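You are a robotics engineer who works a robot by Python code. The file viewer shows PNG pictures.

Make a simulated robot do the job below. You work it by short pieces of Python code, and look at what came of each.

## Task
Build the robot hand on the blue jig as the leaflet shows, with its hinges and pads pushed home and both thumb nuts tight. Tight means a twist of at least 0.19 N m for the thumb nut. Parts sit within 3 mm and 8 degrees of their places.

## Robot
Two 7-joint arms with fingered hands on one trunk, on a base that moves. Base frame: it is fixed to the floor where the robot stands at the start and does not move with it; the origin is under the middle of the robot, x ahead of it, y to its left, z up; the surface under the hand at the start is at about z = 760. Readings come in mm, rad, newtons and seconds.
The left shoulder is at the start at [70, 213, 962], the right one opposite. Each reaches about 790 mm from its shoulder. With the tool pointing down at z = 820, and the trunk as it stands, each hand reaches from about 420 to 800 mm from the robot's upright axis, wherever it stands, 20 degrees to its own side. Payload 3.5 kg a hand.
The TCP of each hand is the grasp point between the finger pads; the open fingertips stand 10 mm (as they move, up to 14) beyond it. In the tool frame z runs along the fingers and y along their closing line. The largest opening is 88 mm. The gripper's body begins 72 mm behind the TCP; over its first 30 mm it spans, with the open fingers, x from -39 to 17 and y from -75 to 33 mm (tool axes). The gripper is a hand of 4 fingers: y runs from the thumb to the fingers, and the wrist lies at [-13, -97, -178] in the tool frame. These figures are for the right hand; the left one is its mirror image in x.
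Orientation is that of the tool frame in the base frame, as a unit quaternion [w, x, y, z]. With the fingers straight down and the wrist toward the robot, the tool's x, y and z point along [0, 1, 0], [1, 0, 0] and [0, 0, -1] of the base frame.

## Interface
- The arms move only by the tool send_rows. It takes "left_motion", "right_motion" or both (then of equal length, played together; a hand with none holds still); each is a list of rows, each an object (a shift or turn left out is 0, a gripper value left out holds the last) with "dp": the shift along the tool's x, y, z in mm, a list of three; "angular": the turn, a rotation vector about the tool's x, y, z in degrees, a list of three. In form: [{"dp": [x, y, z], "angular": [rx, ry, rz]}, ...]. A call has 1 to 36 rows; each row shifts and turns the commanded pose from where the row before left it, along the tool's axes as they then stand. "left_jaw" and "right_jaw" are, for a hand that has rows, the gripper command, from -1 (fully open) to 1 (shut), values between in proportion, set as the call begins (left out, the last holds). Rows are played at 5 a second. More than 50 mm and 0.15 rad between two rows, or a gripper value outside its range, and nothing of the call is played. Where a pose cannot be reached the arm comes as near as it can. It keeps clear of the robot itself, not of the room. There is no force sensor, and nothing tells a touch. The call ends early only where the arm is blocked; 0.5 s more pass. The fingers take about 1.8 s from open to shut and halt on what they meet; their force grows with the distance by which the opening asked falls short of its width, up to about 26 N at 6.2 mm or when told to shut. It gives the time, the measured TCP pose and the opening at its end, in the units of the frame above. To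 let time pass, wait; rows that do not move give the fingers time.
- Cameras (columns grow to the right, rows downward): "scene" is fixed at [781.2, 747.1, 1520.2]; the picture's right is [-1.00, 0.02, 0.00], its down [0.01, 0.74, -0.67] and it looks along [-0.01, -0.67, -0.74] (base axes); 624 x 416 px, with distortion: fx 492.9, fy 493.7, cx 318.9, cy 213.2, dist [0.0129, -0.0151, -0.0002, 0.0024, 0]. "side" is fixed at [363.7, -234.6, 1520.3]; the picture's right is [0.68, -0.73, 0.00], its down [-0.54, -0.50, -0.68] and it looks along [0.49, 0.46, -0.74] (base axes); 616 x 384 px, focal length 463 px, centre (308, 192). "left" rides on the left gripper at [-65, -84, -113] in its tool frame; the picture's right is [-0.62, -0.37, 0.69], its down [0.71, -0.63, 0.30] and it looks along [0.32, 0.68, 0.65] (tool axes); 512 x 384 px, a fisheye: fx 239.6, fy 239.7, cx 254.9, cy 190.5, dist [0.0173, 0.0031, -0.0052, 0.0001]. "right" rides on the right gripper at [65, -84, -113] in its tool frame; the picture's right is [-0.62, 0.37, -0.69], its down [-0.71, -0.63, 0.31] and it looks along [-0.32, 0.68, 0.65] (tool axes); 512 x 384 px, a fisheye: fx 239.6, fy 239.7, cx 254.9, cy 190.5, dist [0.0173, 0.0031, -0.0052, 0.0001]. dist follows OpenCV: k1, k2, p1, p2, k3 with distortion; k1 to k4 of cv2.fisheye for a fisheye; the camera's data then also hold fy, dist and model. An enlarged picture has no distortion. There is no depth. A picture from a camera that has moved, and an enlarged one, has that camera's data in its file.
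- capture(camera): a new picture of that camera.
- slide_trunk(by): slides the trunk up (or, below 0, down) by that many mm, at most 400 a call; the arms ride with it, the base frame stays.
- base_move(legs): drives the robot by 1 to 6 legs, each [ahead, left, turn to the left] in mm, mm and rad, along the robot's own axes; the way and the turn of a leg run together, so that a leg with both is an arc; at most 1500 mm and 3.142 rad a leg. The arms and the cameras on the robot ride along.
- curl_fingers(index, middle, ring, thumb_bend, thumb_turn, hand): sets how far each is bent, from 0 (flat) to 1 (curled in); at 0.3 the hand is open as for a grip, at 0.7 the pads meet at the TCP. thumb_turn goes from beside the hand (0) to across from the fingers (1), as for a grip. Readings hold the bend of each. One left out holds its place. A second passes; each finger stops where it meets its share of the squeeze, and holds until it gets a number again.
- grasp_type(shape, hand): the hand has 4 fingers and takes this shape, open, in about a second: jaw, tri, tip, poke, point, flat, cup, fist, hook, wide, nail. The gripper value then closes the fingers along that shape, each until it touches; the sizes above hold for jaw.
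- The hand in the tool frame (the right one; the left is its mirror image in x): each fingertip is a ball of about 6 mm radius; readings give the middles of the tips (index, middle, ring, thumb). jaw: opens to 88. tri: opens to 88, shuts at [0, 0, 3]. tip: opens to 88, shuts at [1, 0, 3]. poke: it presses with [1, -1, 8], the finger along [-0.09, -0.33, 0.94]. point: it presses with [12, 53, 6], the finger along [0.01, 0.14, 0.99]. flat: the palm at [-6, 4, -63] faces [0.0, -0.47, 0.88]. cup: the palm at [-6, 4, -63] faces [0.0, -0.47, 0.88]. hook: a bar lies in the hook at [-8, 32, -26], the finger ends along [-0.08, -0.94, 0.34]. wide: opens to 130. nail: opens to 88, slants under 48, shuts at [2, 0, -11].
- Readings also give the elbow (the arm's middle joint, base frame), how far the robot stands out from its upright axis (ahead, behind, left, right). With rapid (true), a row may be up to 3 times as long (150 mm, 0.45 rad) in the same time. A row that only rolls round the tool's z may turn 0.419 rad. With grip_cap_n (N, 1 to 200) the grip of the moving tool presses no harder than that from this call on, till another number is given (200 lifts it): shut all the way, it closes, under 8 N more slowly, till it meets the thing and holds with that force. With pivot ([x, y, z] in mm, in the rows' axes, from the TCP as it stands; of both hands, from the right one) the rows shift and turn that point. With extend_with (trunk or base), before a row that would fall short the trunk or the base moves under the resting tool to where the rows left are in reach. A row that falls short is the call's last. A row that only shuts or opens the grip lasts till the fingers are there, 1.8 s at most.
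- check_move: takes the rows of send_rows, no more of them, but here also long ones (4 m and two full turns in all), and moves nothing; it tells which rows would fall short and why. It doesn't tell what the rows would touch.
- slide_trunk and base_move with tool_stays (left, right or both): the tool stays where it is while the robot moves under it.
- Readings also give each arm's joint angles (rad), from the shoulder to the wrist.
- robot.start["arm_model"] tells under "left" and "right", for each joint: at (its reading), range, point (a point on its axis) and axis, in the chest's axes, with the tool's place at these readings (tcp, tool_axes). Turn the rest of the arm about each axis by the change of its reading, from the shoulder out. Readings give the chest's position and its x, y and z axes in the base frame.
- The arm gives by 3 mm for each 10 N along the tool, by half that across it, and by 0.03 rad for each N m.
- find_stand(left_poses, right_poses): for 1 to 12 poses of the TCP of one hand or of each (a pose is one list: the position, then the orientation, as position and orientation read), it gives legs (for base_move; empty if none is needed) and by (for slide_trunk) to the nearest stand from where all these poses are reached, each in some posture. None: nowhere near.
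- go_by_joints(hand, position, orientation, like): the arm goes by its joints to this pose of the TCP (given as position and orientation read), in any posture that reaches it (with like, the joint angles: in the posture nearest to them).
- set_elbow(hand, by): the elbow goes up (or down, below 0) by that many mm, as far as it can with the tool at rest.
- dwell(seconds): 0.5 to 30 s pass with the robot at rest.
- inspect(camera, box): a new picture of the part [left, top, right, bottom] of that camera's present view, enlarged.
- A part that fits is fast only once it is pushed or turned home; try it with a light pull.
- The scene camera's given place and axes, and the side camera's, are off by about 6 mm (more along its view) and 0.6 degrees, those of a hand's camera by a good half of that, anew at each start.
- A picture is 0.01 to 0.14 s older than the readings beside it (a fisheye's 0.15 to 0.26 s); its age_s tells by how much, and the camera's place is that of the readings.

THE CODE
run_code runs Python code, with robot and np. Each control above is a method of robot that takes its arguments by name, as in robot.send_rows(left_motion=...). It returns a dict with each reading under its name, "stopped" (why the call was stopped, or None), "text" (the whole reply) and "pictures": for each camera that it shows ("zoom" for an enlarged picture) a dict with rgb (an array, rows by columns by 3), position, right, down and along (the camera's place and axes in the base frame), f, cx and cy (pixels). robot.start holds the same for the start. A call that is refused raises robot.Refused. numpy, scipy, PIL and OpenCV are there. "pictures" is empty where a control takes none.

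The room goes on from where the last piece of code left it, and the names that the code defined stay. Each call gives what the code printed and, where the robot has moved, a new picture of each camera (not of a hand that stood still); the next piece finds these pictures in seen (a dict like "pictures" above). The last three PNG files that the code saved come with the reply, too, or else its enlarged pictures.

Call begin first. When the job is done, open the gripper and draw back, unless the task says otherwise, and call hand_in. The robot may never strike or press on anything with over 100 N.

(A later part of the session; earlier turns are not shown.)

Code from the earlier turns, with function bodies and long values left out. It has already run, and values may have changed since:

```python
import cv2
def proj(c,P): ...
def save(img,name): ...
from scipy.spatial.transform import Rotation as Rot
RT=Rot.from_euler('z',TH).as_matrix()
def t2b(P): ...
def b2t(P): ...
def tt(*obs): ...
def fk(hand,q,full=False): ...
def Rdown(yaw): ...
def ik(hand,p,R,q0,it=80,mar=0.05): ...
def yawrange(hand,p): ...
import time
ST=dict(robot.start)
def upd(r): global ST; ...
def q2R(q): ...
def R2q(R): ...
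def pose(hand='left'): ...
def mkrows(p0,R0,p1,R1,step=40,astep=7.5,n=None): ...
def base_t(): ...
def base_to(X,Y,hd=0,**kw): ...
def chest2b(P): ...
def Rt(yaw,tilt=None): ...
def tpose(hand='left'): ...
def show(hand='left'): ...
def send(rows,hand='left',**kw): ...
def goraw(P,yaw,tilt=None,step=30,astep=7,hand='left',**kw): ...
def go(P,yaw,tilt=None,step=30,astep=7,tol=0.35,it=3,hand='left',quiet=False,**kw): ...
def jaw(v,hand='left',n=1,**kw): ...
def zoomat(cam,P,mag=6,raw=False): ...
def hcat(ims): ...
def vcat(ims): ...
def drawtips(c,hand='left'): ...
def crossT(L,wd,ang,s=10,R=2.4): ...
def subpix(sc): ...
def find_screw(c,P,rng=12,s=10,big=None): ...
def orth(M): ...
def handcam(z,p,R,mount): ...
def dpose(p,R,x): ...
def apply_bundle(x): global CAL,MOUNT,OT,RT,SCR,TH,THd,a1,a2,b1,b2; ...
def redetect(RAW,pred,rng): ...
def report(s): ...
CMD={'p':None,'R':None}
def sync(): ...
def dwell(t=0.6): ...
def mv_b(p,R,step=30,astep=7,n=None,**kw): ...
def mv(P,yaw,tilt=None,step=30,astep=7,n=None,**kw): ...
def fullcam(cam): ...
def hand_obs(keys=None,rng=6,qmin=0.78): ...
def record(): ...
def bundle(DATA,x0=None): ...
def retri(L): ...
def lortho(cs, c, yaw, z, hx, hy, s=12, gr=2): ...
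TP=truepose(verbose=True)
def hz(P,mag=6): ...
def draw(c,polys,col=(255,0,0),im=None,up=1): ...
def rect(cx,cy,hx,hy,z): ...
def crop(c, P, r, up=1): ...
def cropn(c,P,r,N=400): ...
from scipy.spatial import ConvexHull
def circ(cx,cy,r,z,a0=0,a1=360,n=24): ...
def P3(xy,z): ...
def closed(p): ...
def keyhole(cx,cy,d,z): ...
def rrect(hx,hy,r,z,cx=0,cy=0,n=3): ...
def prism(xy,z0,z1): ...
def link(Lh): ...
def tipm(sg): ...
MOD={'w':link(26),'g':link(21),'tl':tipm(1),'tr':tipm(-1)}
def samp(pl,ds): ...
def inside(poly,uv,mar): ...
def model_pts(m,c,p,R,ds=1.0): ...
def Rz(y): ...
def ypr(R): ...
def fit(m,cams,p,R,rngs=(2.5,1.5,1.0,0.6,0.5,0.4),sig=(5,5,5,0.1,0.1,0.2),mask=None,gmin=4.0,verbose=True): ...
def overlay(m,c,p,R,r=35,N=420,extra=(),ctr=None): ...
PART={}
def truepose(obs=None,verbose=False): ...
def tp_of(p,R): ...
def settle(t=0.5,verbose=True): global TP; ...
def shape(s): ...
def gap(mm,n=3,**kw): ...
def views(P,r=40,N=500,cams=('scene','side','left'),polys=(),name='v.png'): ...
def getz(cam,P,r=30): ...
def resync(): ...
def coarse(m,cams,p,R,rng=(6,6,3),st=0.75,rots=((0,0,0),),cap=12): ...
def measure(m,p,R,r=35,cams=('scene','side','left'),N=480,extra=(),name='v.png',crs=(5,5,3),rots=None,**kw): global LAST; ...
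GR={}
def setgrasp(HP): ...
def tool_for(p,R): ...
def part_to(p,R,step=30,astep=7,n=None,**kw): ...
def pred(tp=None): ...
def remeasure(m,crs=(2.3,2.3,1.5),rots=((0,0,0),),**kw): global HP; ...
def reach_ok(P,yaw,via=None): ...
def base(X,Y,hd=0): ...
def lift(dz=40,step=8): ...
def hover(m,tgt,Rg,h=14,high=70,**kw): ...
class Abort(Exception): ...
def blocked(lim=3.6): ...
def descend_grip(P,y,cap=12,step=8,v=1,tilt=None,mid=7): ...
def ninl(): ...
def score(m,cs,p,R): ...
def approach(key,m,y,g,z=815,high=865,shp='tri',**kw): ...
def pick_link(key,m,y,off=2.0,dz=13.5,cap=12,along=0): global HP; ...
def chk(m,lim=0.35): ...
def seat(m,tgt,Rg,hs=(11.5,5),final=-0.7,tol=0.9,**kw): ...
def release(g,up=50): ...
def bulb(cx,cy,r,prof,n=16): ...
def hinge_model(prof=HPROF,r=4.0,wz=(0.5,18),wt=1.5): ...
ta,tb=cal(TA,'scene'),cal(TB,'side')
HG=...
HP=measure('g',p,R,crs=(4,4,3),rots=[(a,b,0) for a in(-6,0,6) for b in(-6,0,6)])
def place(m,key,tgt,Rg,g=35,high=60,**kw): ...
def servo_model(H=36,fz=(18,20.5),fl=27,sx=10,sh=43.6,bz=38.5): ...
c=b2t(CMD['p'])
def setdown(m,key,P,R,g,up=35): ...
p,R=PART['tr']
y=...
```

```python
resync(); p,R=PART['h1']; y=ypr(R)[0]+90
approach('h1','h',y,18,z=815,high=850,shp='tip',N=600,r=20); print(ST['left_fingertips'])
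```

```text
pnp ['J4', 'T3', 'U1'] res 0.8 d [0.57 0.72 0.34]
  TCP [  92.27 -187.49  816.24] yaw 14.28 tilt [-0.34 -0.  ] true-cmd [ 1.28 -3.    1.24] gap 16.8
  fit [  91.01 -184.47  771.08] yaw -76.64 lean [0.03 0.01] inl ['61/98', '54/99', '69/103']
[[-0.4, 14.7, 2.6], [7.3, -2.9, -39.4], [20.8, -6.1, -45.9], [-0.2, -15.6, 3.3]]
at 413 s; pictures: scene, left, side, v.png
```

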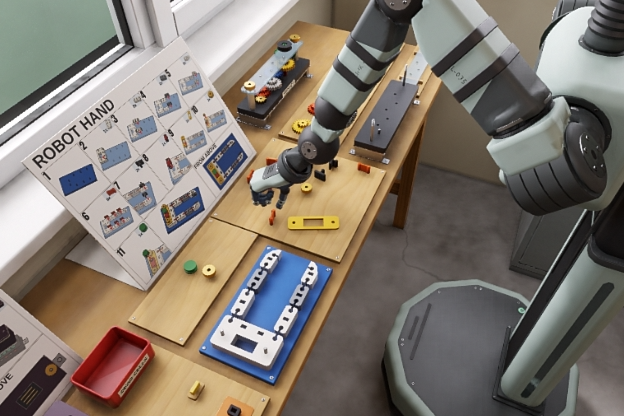

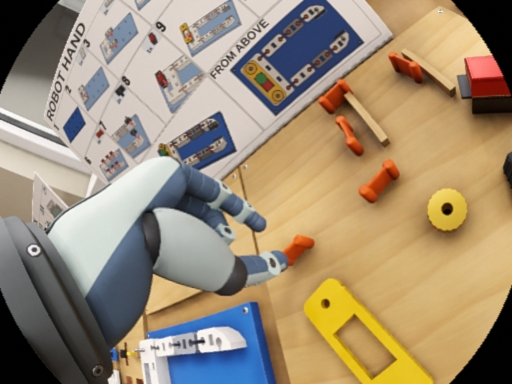

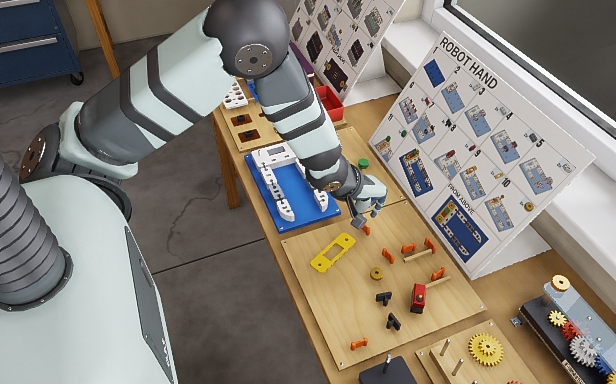

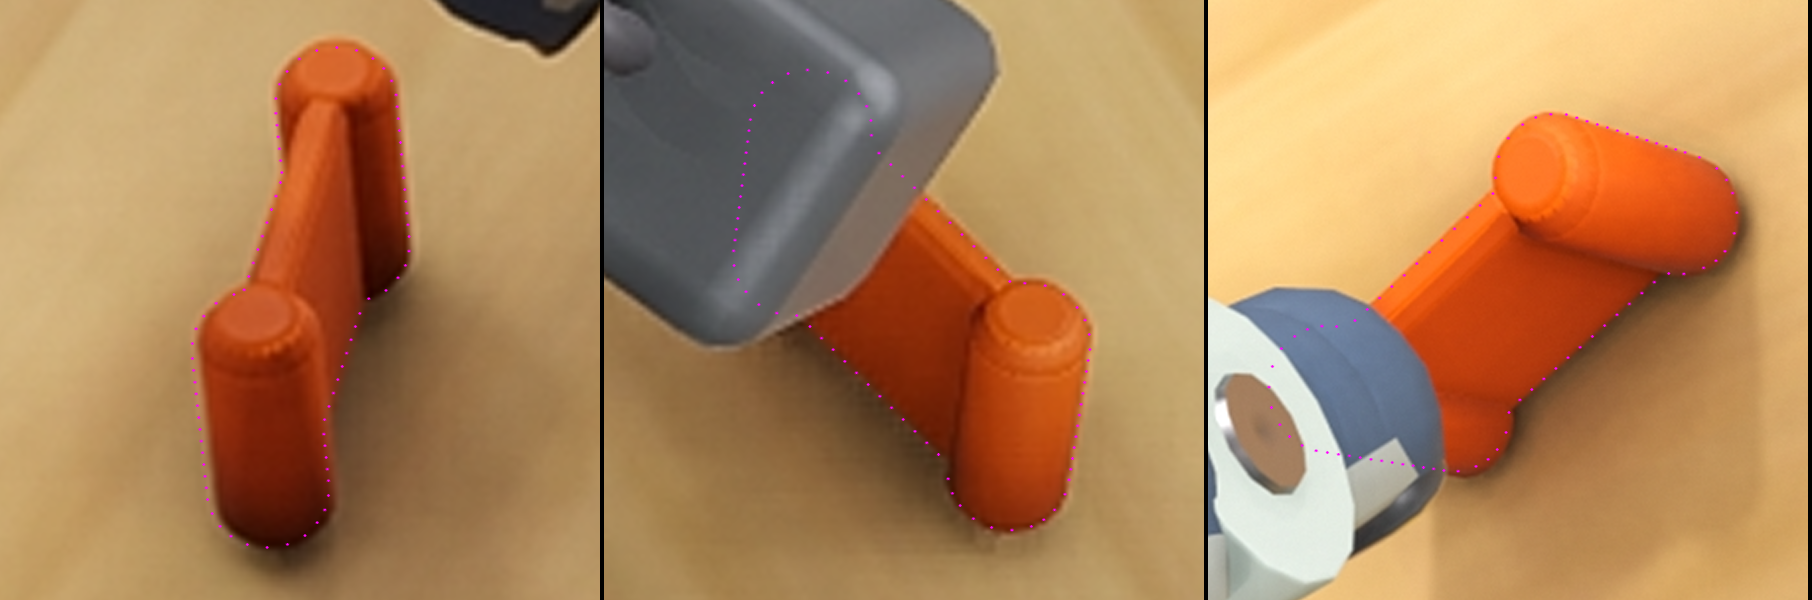

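```python
def edge_res(m,cams,p,R,rg=0.8):
    out=[]
    for c in cams:
        im=c.setdefault('_b',cv2.GaussianBlur(c['rgb'].astype(np.float32),(0,0),0.7))
        A,B=model_pts(m,c,p,R); W=A@R.T+p; uv=proj(c,t2b(W)); t=proj(c,t2b(W+0.2*B@R.T))-uv; t/=np.linalg.norm(t,axis=1,keepdims=True)+1e-9; n=np.c_[-t[:,1],t[:,0]]
        XY=(uv[:,None,:]+np.array([-0.7,0.7])[None,:,None]*n[:,None,:]).astype(np.float32); pr=cv2.remap(im,XY[...,0],XY[...,1],cv2.INTER_CUBIC)
        out.append(np.linalg.norm(pr[:,1]-pr[:,0],axis=1).mean())
    return np.array(out)
from scipy.optimize import minimize
def hm(v):
    H,c,r,s,w0,w1,wt=v; prof=[(-c,0),(-c*0.3,c*0.7),(0,c*1.6),(0,H-c*1.6),(-c*0.3,H-c*0.7),(-c,H)]
    web=np.r_[prism(rect(0,0,9,wt,0)[:4,:2],w0+0.8,w1-0.8),prism(rect(0,0,9,wt-0.8,0)[:4,:2],w0,w1)]
    return dict(hulls=[bulb(s,0,r,prof),bulb(-s,0,r,prof),web])
ks=['h1','h2','h3','h6']; v=np.array([19.8,1.6,4,11,0.8,18.5,1.5])
for it in range(2):
    PS={k:fit(hm(v),[ta,tb],*PART[k],rngs=(0.8,0.6,0.5),sig=(5,5,0.02,0.002,0.002,0.2),verbose=it==1) for k in ks}
    o=minimize(lambda v:-sum(edge_res(hm(v),[ta,tb],*PS[k]).sum() for k in ks),v,method='Nelder-Mead',options=dict(maxfev=250,initial_simplex=np.r_[[v],v+0.3*np.eye(7)])); v=o.x; print(v,o.fun)
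MOD['h']=hm(v); HV=v
for k in HG: PART[k]=fit(MOD['h'],[ta,tb],*PART[k],rngs=(0.8,0.6,0.5),sig=(5,5,0.02,0.002,0.002,0.2))
```

```text
[20.16  1.32  4.   10.98  0.95 18.64  1.69] -401.3660888671875
  fit [  90.9  -184.56  771.08] yaw -75.64 lean [ 0.03 -0.  ] inl ['88/101', '85/101']
  fit [ 102.08 -262.57  771.01] yaw -75.90 lean [ 0.   -0.02] inl ['92/100', '86/102']
  fit [ 147.44 -262.05  771.02] yaw -6.28 lean [-0.01  0.01] inl ['81/107', '87/102']
  fit [ -28.01 -399.63  771.  ] yaw -2.25 lean [0.03 0.04] inl ['105/108', '94/107']
[19.95  1.15  3.97 11.    0.69 19.58  1.68] -423.3822021484375
  fit [  90.9  -184.57  771.08] yaw -75.64 lean [ 0.   -0.01] inl ['98/101', '100/100']
  fit [ 102.09 -262.57  771.01] yaw -75.86 lean [-0.02 -0.01] inl ['100/100', '99/101']
  fit [ 147.46 -262.03  771.02] yaw -6.29 lean [-0.01 -0.03] inl ['95/107', '100/101']
  fit [ 190.06 -272.02  771.02] yaw -83.72 lean [-0.04 -0.02] inl ['94/106', '90/100']
  fit [ 167.84 -333.45  771.  ] yaw 11.05 lean [ 0.02 -0.04] inl ['77/106', '90/105']
  fit [ -28.   -399.61  771.01] yaw -2.30 lean [0.01 0.01] inl ['84/106', '107/107']
at 413 s; pictures: none, as the robot has not moved
```

```python
def land(m,P,R):
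    # refine the true hand pose with a part of known pose seen by the hand camera
    global TP
    c=getz('left',P+[0,0,9],22); q=fit(MOD[m],[c],P,R,rngs=(1.5,1,0.6,0.5),sig=(0.6,0.6,0.6,1e-4,1e-4,1e-4),verbose=False)
    if score(m,[c],*q)[0]>0.4: TP=(TP[0]-RT@(q[0]-P),TP[1])
def servo_tcp(P,y,tol=(1.2,0.6,1.2),it=4,tilt=None,lm=None):
    P=np.array(P,float)
    for k in range(it):
        settle(0.5,False); blocked()
        if lm: land(*lm)
        e=TP[1].T@(TP[0]-t2b(P))
        if (np.abs(e)<tol).all() or k==it-1: break
        resync(); mv(P,y,tilt,step=4)
    print('  tcp err (tool axes)',e)
def pick_thin(key,m,y,dz=18,cap=5,local=(0,0),up=35,r=20):
    global HP
    p,R=PART[key]; P=p+R@np.r_[local,0]+[0,0,dz]
    resync(); mv(P+[0,0,13],y,step=8); servo_tcp(P+[0,0,13],y,tol=(2,1.5,2),it=2,lm=(m,p,R))
    resync(); mv(P,y,step=5); servo_tcp(P,y,lm=(m,p,R))
    jaw(1,n=2,grip_cap_n=cap); settle(0.6,False); print('  gap',ST['left_finger_gap'],ST['left_fingertips'])
    setgrasp((p,R)); lift(up); settle(0.5,False)
    HP=measure(m,*pred(),crs=(3,3,2),r=r,rots=[(a,b,0) for a in(-8,0,8) for b in(-8,0,8)],sig=(5,5,5,0.3,0.3,0.3)); setgrasp(HP); print('  in hand',GR['p'])
PART['h1']=fit(MOD['h'],LAST['cs'],*PART['h1'],rngs=(0.8,0.6,0.5),sig=(5,5,0.02,0.002,0.002,0.2))
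y=ypr(PART['h1'][1])[0]+90
pick_thin('h1','h',y)
```

```text
fit [  90.76 -184.58  771.08] yaw -75.55 lean [-0.04 -0.04] inl ['97/101', '62/100', '78/102']
  tcp err (tool axes) [ 1.12 -1.17 -0.37]
  tcp err (tool axes) [0.7  0.32 0.54]
  gap 0.0 [[-0.9, 6.1, 2.4], [7.4, -3.0, -46.7], [21.0, -5.3, -53.1], [0.5, -5.2, 1.7]]
  fit [  91.82 -183.45  806.9 ] yaw -76.69 lean [-1.65 -5.51] inl ['33/101', '50/102', '51/103']
  in hand [ 0.29  0.13 16.79]
at 421 s; pictures: scene, left, side, v.png
```

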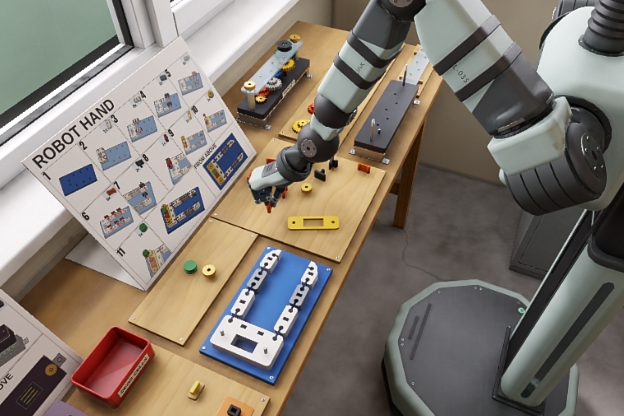

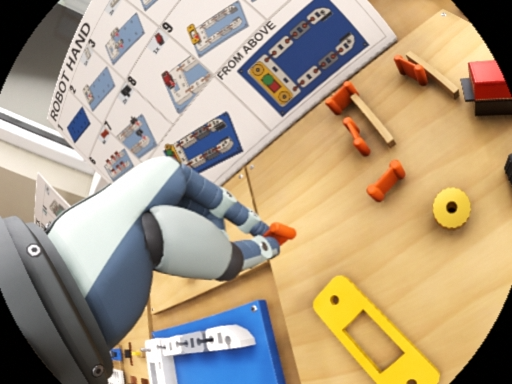

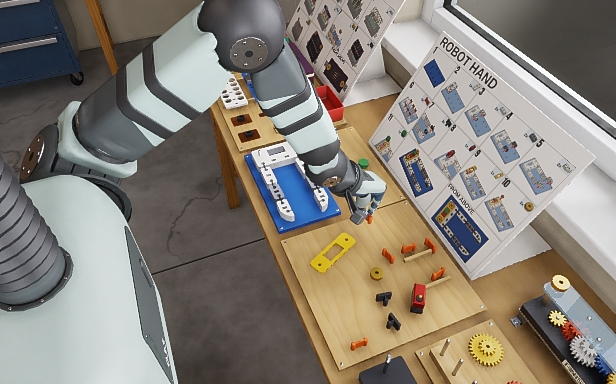

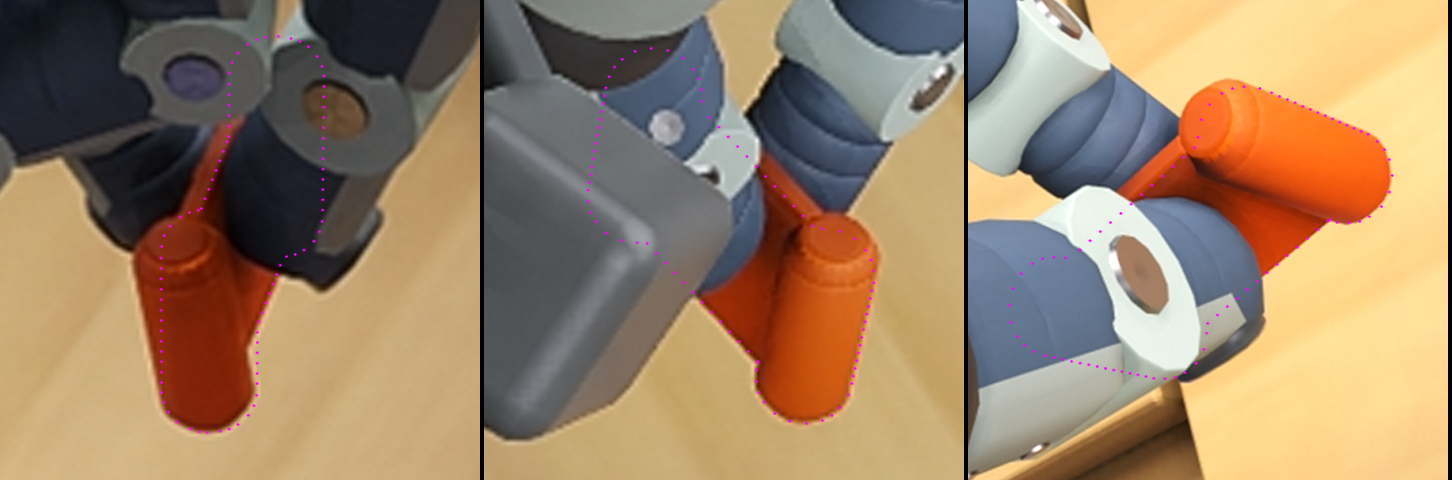

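```python
def f_orange(rgb):
    f=rgb.astype(np.float32); R_,G_,B_=f[...,0],f[...,1],f[...,2]
    return np.clip((0.68*R_-G_)/(0.25*R_+10),-1,1)*0.5+0.5-0.5*np.clip((B_-0.6*R_)/20,0,1)
def contour_pts(c,ctr,r,feat,thr=0.62,N=360):
    d=cropn(c,ctr,r,N); F=cv2.GaussianBlur(feat(d['rgb']),(0,0),1.0); m=(F>thr).astype(np.uint8)
    m=cv2.morphologyEx(m,cv2.MORPH_OPEN,np.ones((3,3),np.uint8))
    cs,_=cv2.findContours(m,cv2.RETR_EXTERNAL,cv2.CHAIN_APPROX_NONE); P=[];Nn=[]
    g=cv2.GaussianBlur(d['rgb'].astype(np.float32),(0,0),1.0); sc=N/(2*r)
    for k in cs:
        k=k[:,0,:].astype(float)
        if len(k)<30: continue
        t=np.roll(k,-4,0)-np.roll(k,4,0); t/=np.linalg.norm(t,axis=1,keepdims=True)+1e-9; n=np.c_[-t[:,1],t[:,0]]
        k,n=k[::4],n[::4]; off=np.arange(-0.7*sc,0.7*sc+.01,0.5)
        XY=(k[:,None]+off[None,:,None]*n[:,None]).astype(np.float32); pr=cv2.remap(g,XY[...,0],XY[...,1],cv2.INTER_LINEAR)
        G=np.linalg.norm(pr[:,4:]-pr[:,:-4],axis=2); W=np.maximum(G-0.7*G.max(1,keepdims=True),0)+1e-6; o=(W*off[2:-2]).sum(1)/W.sum(1)
        k=k+n*o[:,None]; ok=(k.min(1)>3)&(k.max(1)<N-4); P.append(k[ok]); Nn.append(n[ok])
    return d,(np.concatenate(P) if P else np.zeros((0,2))),(np.concatenate(Nn) if P else np.zeros((0,2))),sc
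def sdist(m,d,p,R,pts):
    S=[];Nn=[]
    for V in m['hulls']:
        E=ConvexHull(proj(d,t2b(V@R.T+p))).equations; D=pts@E[:,:2].T+E[:,2]; j=D.argmax(1); S.append(D[np.arange(len(pts)),j]); Nn.append(E[j,:2])
    S=np.array(S); j=S.argmin(0); i=np.arange(len(pts)); return S[j,i],np.array(Nn)[j,i]
def cfit(m,cams,p,R,feat=f_orange,r=22,sig=(5,5,5,0.25,0.25,0.25),starts=None,hsig=0.25,verbose=True,zc=12):
    p=np.array(p,float); C0=np.array([0,0,zc]); ctr=p+R@C0; V=[contour_pts(c,ctr,r,feat) for c in cams]
    ish=[c['f']<2000 for c in cams]; sig=np.r_[sig,hsig,hsig]
    def pose_(x): RR=Rot.from_rotvec(x[3:6]).as_matrix()@R; return ctr+x[:3]-RR@C0,RR
    def res(x):
        pp,RR=pose_(x); o=[];dots=[]
        for (d,P,Nn,sc),h in zip(V,ish):
            if len(P)==0: continue
            s,n=sdist(m,d,pp,RR,P+(x[6:8]*sc if h else 0)); o.append(s/sc); dots.append((n*Nn).sum(1))
        return np.concatenate(o),np.concatenate(dots)
    best=None; eps=np.array([.02,.02,.02,2e-3,2e-3,2e-3,.02,.02])
    for st in starts or [np.zeros(8)]:
        x=np.array(st,float)
        for s_ in (2.0,1.2,0.8,0.5,0.35,0.25,0.2,0.2):
            r0,dt=res(x); J=np.stack([(res(x+eps*np.eye(8)[i])[0]-r0)/eps[i] for i in range(8)],1)
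            w=np.where(r0>0,1/(1+(r0/(2*s_))**2)**1.5*(r0<4.5),1/(1+(r0/s_)**2)**2*(dt>0.8))/0.3**2
            x=x-np.linalg.solve((J.T*w)@J+np.diag(1/sig**2),(J.T*w)@r0+x/sig**2)
        r0,dt=res(x); q=(np.exp(-0.5*(r0/0.2)**2)*(dt>0.8)).sum()-2*((r0>0.45)&(r0<3)).sum()
        if best is None or q>best[0]: best=(q,x,r0,dt)
    q,x,r0,dt=best; pp,RR=pose_(x); k=0; inl=[]; ims=[]
    for (d,P,Nn,sc),h in zip(V,ish):
        rr=r0[k:k+len(P)]; k+=len(P); inl.append('%d/%d(out %d)'%((np.abs(rr)<0.25).sum(),len(P),((rr>0.45)&(rr<3)).sum()))
        im=d['rgb'].copy(); A,B=model_pts(m,d,pp,RR,1.0)
        for u in proj(d,t2b(A@RR.T+pp))-(x[6:8]*sc if h else 0): cv2.circle(im,(int(round(u[0]*16)),int(round(u[1]*16))),14,(0,255,0),-1,cv2.LINE_AA,4)
        ims.append(im)
    y,l=ypr(RR)
    if verbose: print('  cfit',pp,'yaw %.2f'%y,'lean',l,inl,'hs',x[6:8])
    global LAST; LAST=dict(cs=cams,im=hcat(ims),q=q,out=int(((r0>0.45)&(r0<3)).sum()),n=int((np.abs(r0)<0.25).sum()))
    return pp,RR
STARTS=[np.r_[0,0,0,np.radians(v),0,0] for v in [(0,0,0),(8,0,0),(-8,0,0),(0,8,0),(0,-8,0),(0,0,8),(0,0,-8)]]
t0=time.time(); HP=cfit(MOD['h'],LAST['cs'],*HP,starts=STARTS); setgrasp(HP); print(GR['p'],time.time()-t0); save(LAST['im'],'v.png')
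```

```text
cfit [  91.56 -184.44  807.13] yaw -80.15 lean [3.63 0.73] ['81/120(out 1)', '79/106(out 0)', '79/106(out 0)'] hs [0.1  0.06]
[-0.61 -0.37 16.55] 0.9532575607299805
at 421 s; pictures: v.png
```

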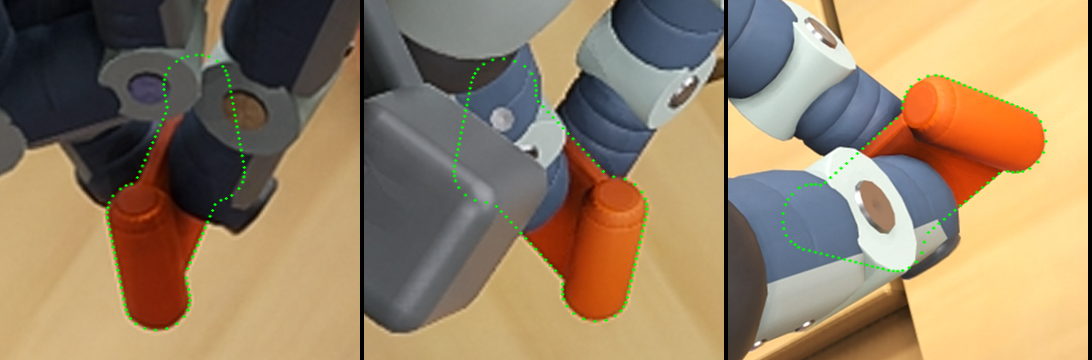

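```python
JM={'palm':'palm','w+':'w','w-':'w','g+':'g','g-':'g','t+':'tr','t-':'tl'}
def survey(keys=None,cams=('scene','side')):
    for k in keys or JM:
        p,R=PART[k]; cs=[getz(c,p+[0,0,9],62 if k=='palm' else 33) for c in cams]; print(k,end='')
        PART[k]=fit(MOD[JM[k]],cs,np.r_[p[:2],774],Rz(ypr(R)[0]),rngs=(1.2,0.8,0.5,0.4),sig=(1,1,0.05,0.002,0.002,0.1))
def holes(k):
    p,R=PART[k]; L={'w':[(18,0),(-18,0)],'g':[(13,0),(-13,0)],'t':[(-14,0)],'p':[(42,20),(-42,20)]}[k[0]]
    return [p+R@np.r_[l,0] for l in L]
JOINT={'pw+':('palm','w+',(42,49)),'pw-':('palm','w-',(-42,49)),'wg+':('w+','g+',(42,-9)),'wg-':('w-','g-',(-42,-9)),'gt+':('g+','t+',(42,-57)),'gt-':('g-','t-',(-42,-57))}
def jtarget(j,verbose=True):
    a,b,c=JOINT[j]; A=min(holes(a),key=lambda h:np.linalg.norm(h[:2]-c)); B=min(holes(b),key=lambda h:np.linalg.norm(h[:2]-c))
    d=B-A; y=np.degrees(np.arctan2(d[1],d[0])); m=(A+B)/2; m[2]=774
    if verbose: print(j,m,'yaw %.1f'%y,'dist %.2f'%np.linalg.norm(d[:2]))
    return m,Rz(y)
survey()
for j in JOINT: jtarget(j)
def cmeasure(m,p,R,r=22,cams=('scene','side','left'),starts=STARTS,**kw):
    cs=[getz(c,p+R@np.array([0,0,10.]),r) for c in cams]; q=cfit(MOD[m],cs,p,R,r=r,starts=starts,**kw); save(LAST['im'],'v.png'); return q
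def cre(m,t=0.5,**kw):
    global HP
    settle(t,False); HP=cmeasure(m,*pred(),**kw); p,y,tl=tp_of(*TP); d=(TP[0]-CMD['p'])@RT; setgrasp(HP)
    print('     TCP',p,'yaw %.1f'%y,'tilt',tl[:2],'true-cmd',d,'in hand',GR['p'])
    if LAST['n']<60: raise Abort('poor fit')
    return HP
tgt,Rg=jtarget('wg-')
p,R=pred(); part_to([p[0],p[1],825],R,step=12); part_to(np.r_[tgt[:2],825],Rg,step=25,astep=6); part_to(tgt+[0,0,24],Rg,step=10); cre('h')
```

```text
palm  fit [  0.02  80.04 774.  ] yaw -179.32 lean [-0.01 -0.05] inl ['751/757', '590/757']
w+  fit [ 41.92  19.99 774.  ] yaw 92.70 lean [-0.01 -0.  ] inl ['291/322', '159/322']
w-  fit [-42.12  19.68 773.98] yaw 89.70 lean [ 0.   -0.02] inl ['304/322', '296/322']
g+  fit [ 42.33 -32.75 773.99] yaw 89.81 lean [ 0.03 -0.03] inl ['263/292', '134/292']
g-  fit [-42.17 -32.91 773.98] yaw -88.85 lean [ 0.03 -0.01] inl ['268/292', '265/292']
t+  fit [ 42.17 -82.33 774.01] yaw -90.79 lean [ 0.02 -0.04] inl ['280/307', '301/315']
t-  fit [-41.91 -82.4  773.99] yaw -90.06 lean [ 0.   -0.04] inl ['270/287', '291/295']
pw+ [ 41.66  49.25 774.  ] yaw -93.0 dist 22.59
pw- [-41.89  48.61 774.  ] yaw -90.7 dist 21.86
wg+ [ 42.57  -8.87 774.  ] yaw -91.0 dist 21.76
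wg- [-42.32  -9.12 774.  ] yaw -90.6 dist 21.60
gt+ [ 42.32 -57.04 774.  ] yaw -89.8 dist 22.58
gt- [-41.9  -57.16 774.  ] yaw -90.0 dist 22.49
wg- [-42.32  -9.12 774.  ] yaw -90.6 dist 21.60
  cfit [-43.05 -10.52 798.09] yaw -90.56 lean [0.72 0.03] ['58/92(out 0)', '94/149(out 0)', '77/108(out 0)'] hs [0.06 0.04]
     TCP [-43.75 -10.07 814.48] yaw 4.2 tilt [-3.65 -0.12] true-cmd [-0.63 -1.56 -0.06] in hand [-0.47 -0.38 16.4 ]
at 425 s; pictures: scene, left, side, v.png
```

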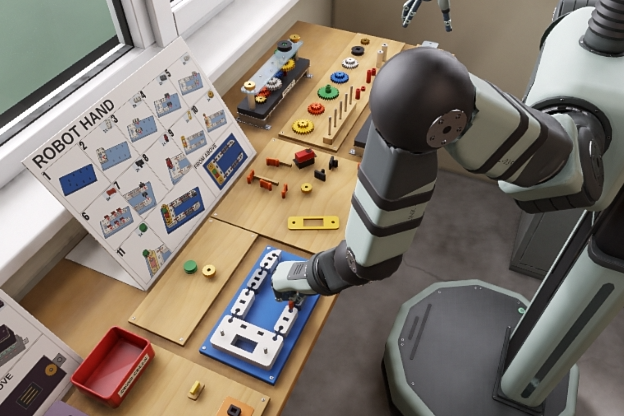

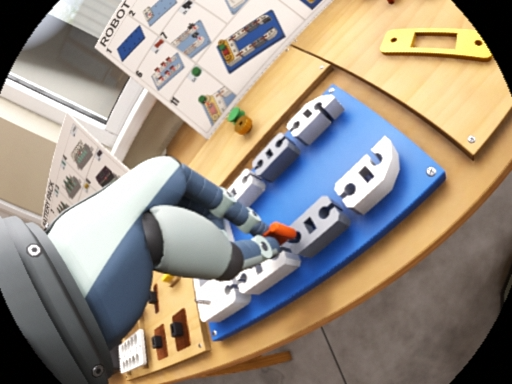

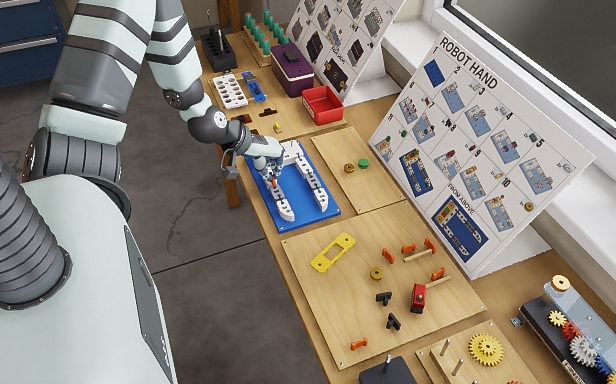

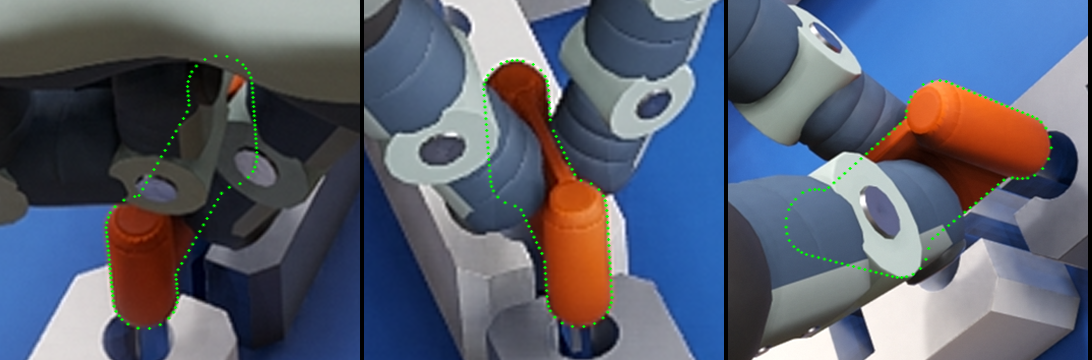

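```python
S1=[np.zeros(8)]
def insert(m,tgt,Rg,top=18,depths=(3,7),tol=0.65,atol=2.5,re=None,**kw):
    re=re or cre; tgt=np.array(tgt,float)
    for k in range(7):
        e=np.linalg.norm((HP[0]-tgt)[:2]); a=np.degrees(Rot.from_matrix(HP[1]@Rg.T).magnitude())
        if e<tol*(1 if k<4 else 1.5) and a<atol and HP[0][2]-tgt[2]-top<3.5: break
        part_to(tgt+[0,0,top+1.8],Rg,step=4); re(m,**kw)
    else: raise Abort('no convergence')
    for d in depths:
        part_to(tgt+[0,0,top-d],Rg,step=2.5); re(m,**kw)
        if HP[0][2]-(tgt[2]+top-d)>2.3: raise Abort('stuck')
insert('h',tgt,Rg)
```

```text
cfit [-42.39  -9.07 794.38] yaw -89.51 lean [-1.05  0.42] ['57/87(out 1)', '98/151(out 0)', '76/104(out 0)'] hs [0.09 0.1 ]
     TCP [-42.61  -8.14 811.1 ] yaw 4.2 tilt [-4.24 -0.42] true-cmd [0.62 0.53 0.92] in hand [-0.82 -1.09 16.69]
  cfit [-41.33  -8.54 787.55] yaw -89.79 lean [-0.76  1.23] ['42/87(out 0)', '74/143(out 1)', '50/105(out 0)'] hs [0.02 0.1 ]
     TCP [-41.45  -7.22 804.27] yaw 3.2 tilt [-3.42 -0.05] true-cmd [ 0.77  1.1  -1.45] in hand [-1.31 -0.95 16.7 ]
  cfit [-42.98  -8.66 784.69] yaw -89.31 lean [-2.06  0.28] ['28/87(out 0)', '64/137(out 3)', '43/95(out 0)'] hs [0.11 0.17]
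     TCP [-43.63  -7.86 801.62] yaw 2.3 tilt [-2.95  1.29] true-cmd [-1.42  0.3  -0.13] in hand [-1.21 -0.26 16.92]
at 429 s; pictures: scene, left, side, v.png
```

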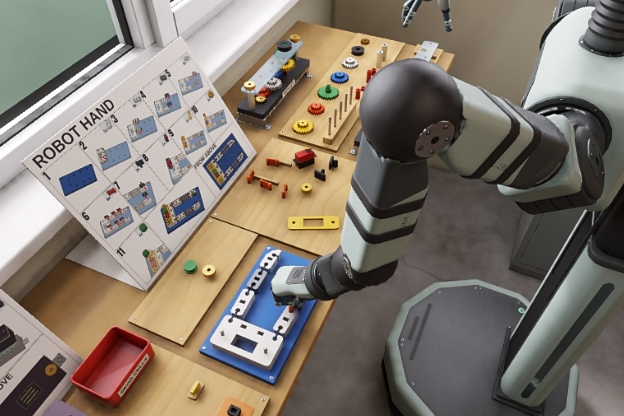

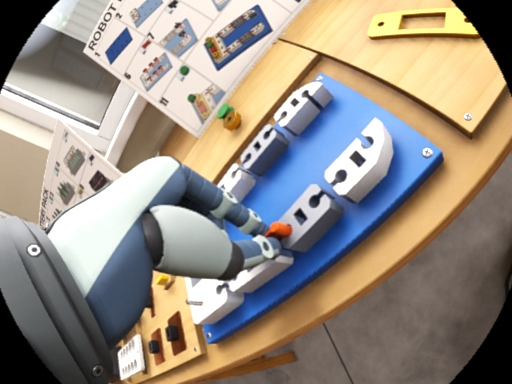

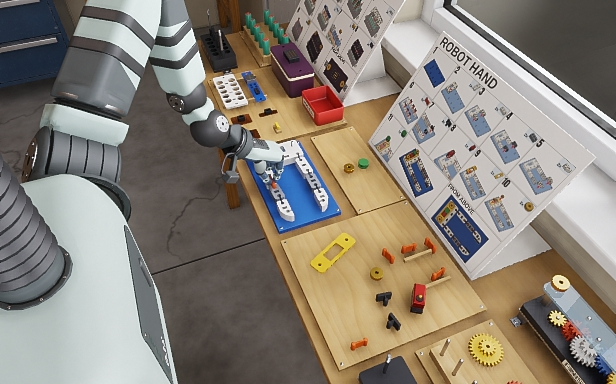

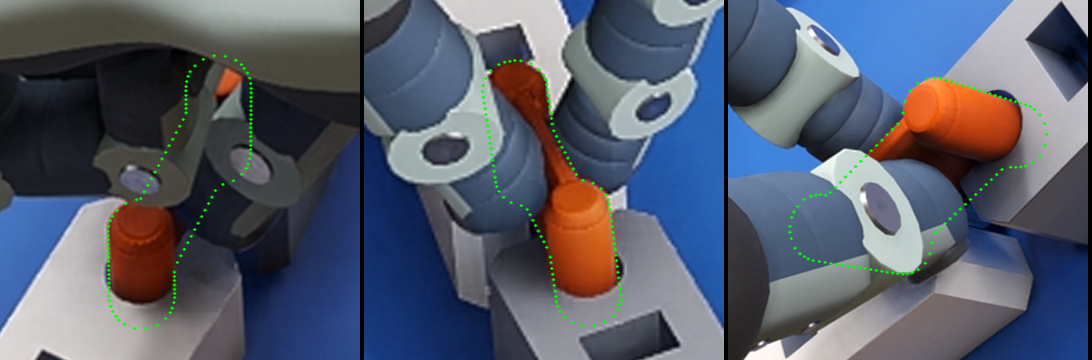

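```python
def zsearch(m,tgt,Rg,zs,**kw):
    return cmeasure(m,np.array(tgt)+[0,0,np.mean(zs)],Rg,starts=[np.r_[0,0,z-np.mean(zs),0,0,0,0,0] for z in zs],sig=(1,1,8,0.06,0.06,0.05),**kw)
gap(16); settle(0.5,False); resync(); mv_b(TP[0]+[0,0,22],TP[1],step=8); settle()
q=zsearch('h',tgt,Rg,(0,2.5,5,7.5,10))
```

```text
pnp ['J2', 'J3', 'J4', 'T2', 'U2'] res 0.5 d [-0.77 -0.08 -0.29]
  TCP [-43.16  -8.23 825.51] yaw 2.24 tilt [-2.87  1.25] true-cmd [ 0.58 -0.4   1.96] gap 14.5
  cfit [-41.04  -8.6  774.21] yaw -88.83 lean [-6.17 -0.92] ['40/130(out 1)', '32/112(out 0)', '45/127(out 0)'] hs [-0.09 -0.32]
at 433 s; pictures: scene, left, side, v.png
```

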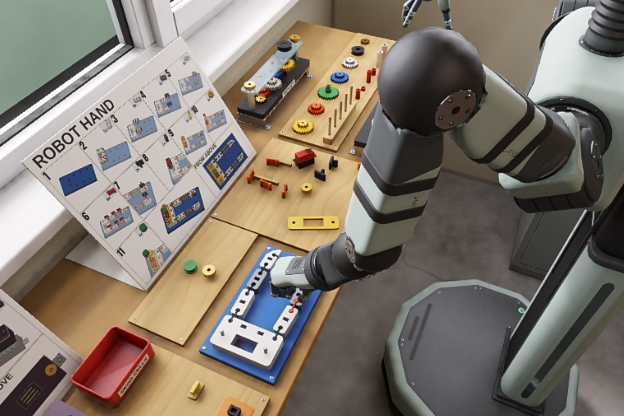

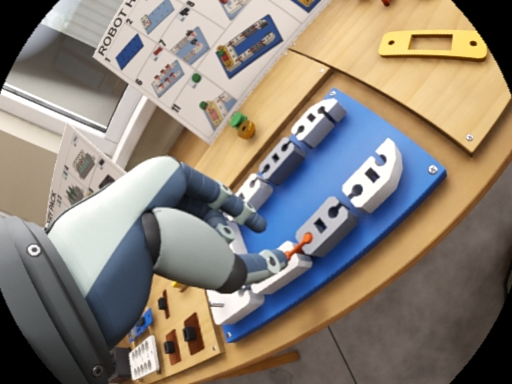

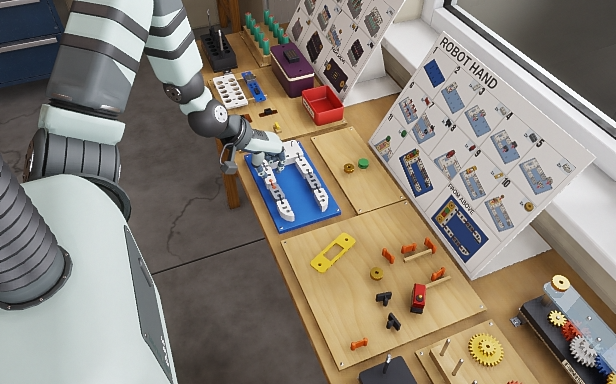

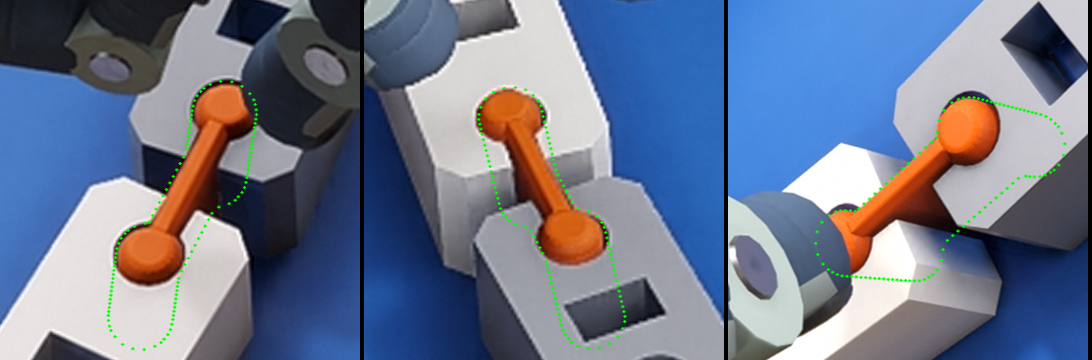

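```python
H_=19.95
capb=lambda s: bulb(s,0,3.97,[(0,H_-1.9),(-0.35,H_-0.8),(-1.15,H_)])
MOD['htop']=dict(edges=[circ(11,0,2.6,H_),circ(-11,0,2.6,H_)],hulls=[capb(11),capb(-11)])
def ztop(cs,p,R,zs=np.arange(-1.5,4.1,0.25),s=10,loc=((11,0),(-11,0)),H=H_):
    # stereo match of the bulb tops: offset between the cameras' top-down patches tells the height
    out=[];ims=[]
    for l in loc:
        c0=p+R@np.r_[l,H]; obs=[]
        for c in cs:
            im=lortho([c],c0[:2],0,c0[2],7,7,s,0); g=cv2.GaussianBlur(im.astype(np.float32),(0,0),1.5); ims.append(im)
    return hcat(ims)
for k in ['h2','h3','h6']: fit(MOD['htop'],[ta,tb],*PART[k],rngs=(0.8,0.6,0.5,0.4),sig=(5,5,5,0.002,0.002,0.2),gmin=1.5)
cs=LAST['cs']; q=fit(MOD['htop'],cs,tgt+[0,0,0.5],Rg,rngs=(1.0,0.8,0.6,0.5,0.4),sig=(5,5,5,0.01,0.01,0.2),gmin=1.5)
save(vcat([hcat([overlay(MOD['htop'],c,*q,r=17,N=480,ctr=q[0]+[0,0,19]) for c in cs]),ztop(cs,tgt,Rg)]),'v.png')
```

```text
fit [ 102.07 -262.6   771.21] yaw -75.89 lean [-0.02 -0.01] inl ['74/106', '53/105']
  fit [ 147.52 -261.97  771.34] yaw -6.12 lean [-0.   -0.03] inl ['82/106', '47/104']
  fit [ -27.97 -399.84  771.  ] yaw -1.98 lean [0.01 0.01] inl ['76/108', '64/106']
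  fit [-42.55  -8.98 773.71] yaw -89.19 lean [-0.03 -0.2 ] inl ['55/106', '42/104', '53/104']
at 433 s; pictures: v.png
```

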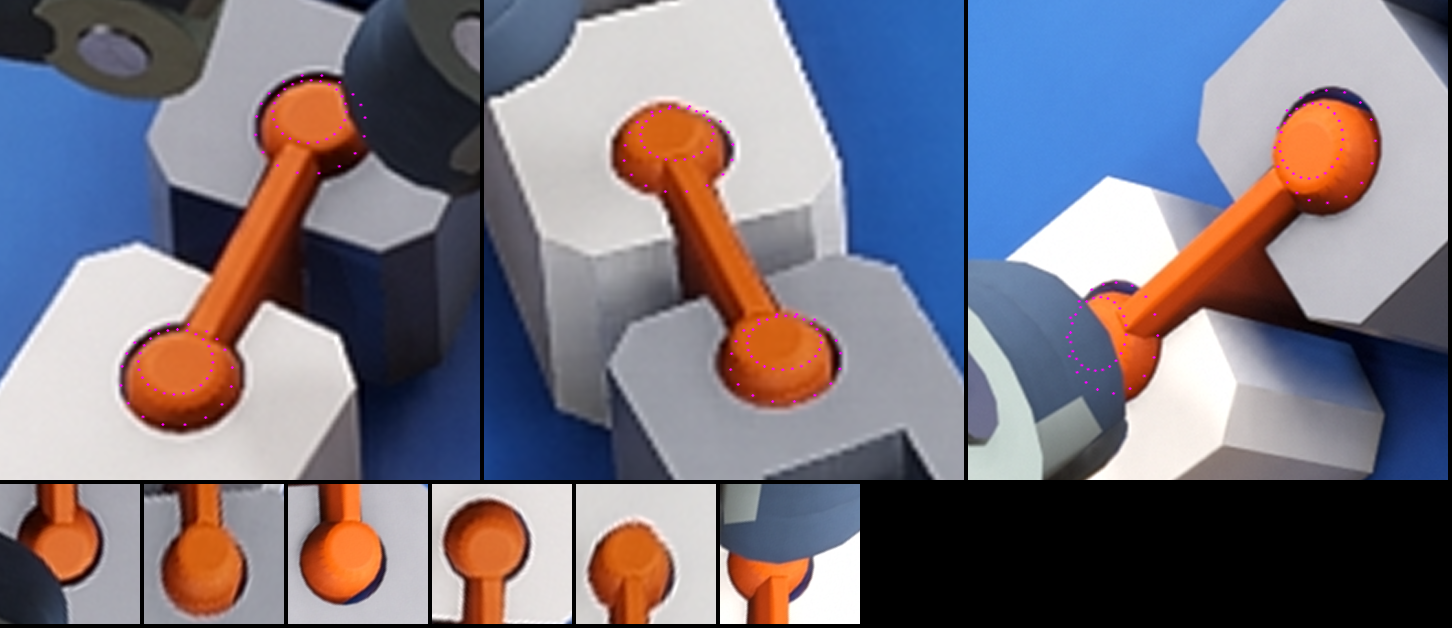

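```python
before=[getz(c,tgt+[0,0,19],20) for c in ('scene','side')]
resync(); c=b2t(CMD['p']); mv([tgt[0],tgt[1],826],-90,astep=6); gap(10); settle(); print(ST['left_fingertips'])
ft=np.array(ST['left_fingertips']); off=(ft[0]+ft[3])/2
P=tgt+[0,0,20+9+2]; resync(); mv(P,-90,step=8); servo_tcp(P,-90,tol=(0.8,0.8,1.5))
resync(); P0_=b2t(CMD['p']); ims=[]
for dz in (5,8,11,14):
    mv(P0_-[0,0,dz],-90,step=2); settle(0.5,False); d=(TP[0]-CMD['p'])@RT
    print(dz,b2t(TP[0]),'F~%.0f'%(d[2]/0.3),ST['left_fingertips'][0],ST['left_fingertips'][3])
    ims.append(views(tgt+[0,0,19],22,300,cams=('side','left'),name=None))
mv(P0_+[0,0,22],-90,step=6); mv(P0_+[0,0,22],0,astep=6); settle()
after=[getz(c,tgt+[0,0,19],20) for c in ('scene','side')]
save(vcat([hcat(ims[:2]),hcat(ims[2:]),hcat([cropn(c,tgt+[0,0,19],17,300)['rgb'] for c in (before[0],after[0],before[1],after[1])])]),'v.png')
for cs in (before,after): fit(MOD['htop'],cs,tgt+[0,0,0.2],Rg,rngs=(1.0,0.8,0.6,0.5,0.4),sig=(5,5,5,0.01,0.01,0.2),gmin=1.5)
```

```text
pnp ['J3', 'U2'] res 0.5 d [ 0.2   0.56 -0.41]
  TCP [-42.09  -9.97 823.59] yaw -90.23 tilt [ 0.5  -0.05] true-cmd [ 0.23 -0.85 -2.41] gap 12.3
[[-0.6, 10.1, 3.6], [7.5, -3.4, -39.5], [20.4, -6.0, -46.6], [-0.2, -11.8, 2.3]]
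  tcp err (tool axes) [0.28 0.19 0.02]
5 [-41.75  -8.54 800.47] F~2 [-2.7, 5.3, 1.1] [-1.5, -5.0, 0.9]
8 [-42.69  -8.57 800.15] F~11 [-2.7, 5.3, 1.1] [0.3, -5.3, 0.4]
11 [-43.2   -8.51 799.95] F~20 [-2.7, 5.3, 1.1] [0.3, -5.3, 0.4]
14 [-42.22  -9.09 799.77] F~29 [-2.7, 5.3, 1.1] [0.3, -5.3, 0.4]
  pnp ['J2', 'J3', 'J4', 'T2', 'U2'] res 0.6 d [0.54 0.52 0.69]
  TCP [-44.06  -8.32 826.89] yaw 0.26 tilt [-0.2  -0.34] true-cmd [-2.01  0.99 -0.09] gap 9.2
  fit [-42.56  -8.96 773.66] yaw -89.18 lean [-0.01 -0.07] inl ['54/106', '44/104']
  fit [-42.06  -9.21 773.72] yaw -89.86 lean [-0.02 -0.19] inl ['44/106', '53/104']
at 450 s; pictures: scene, left, side, v.png
```

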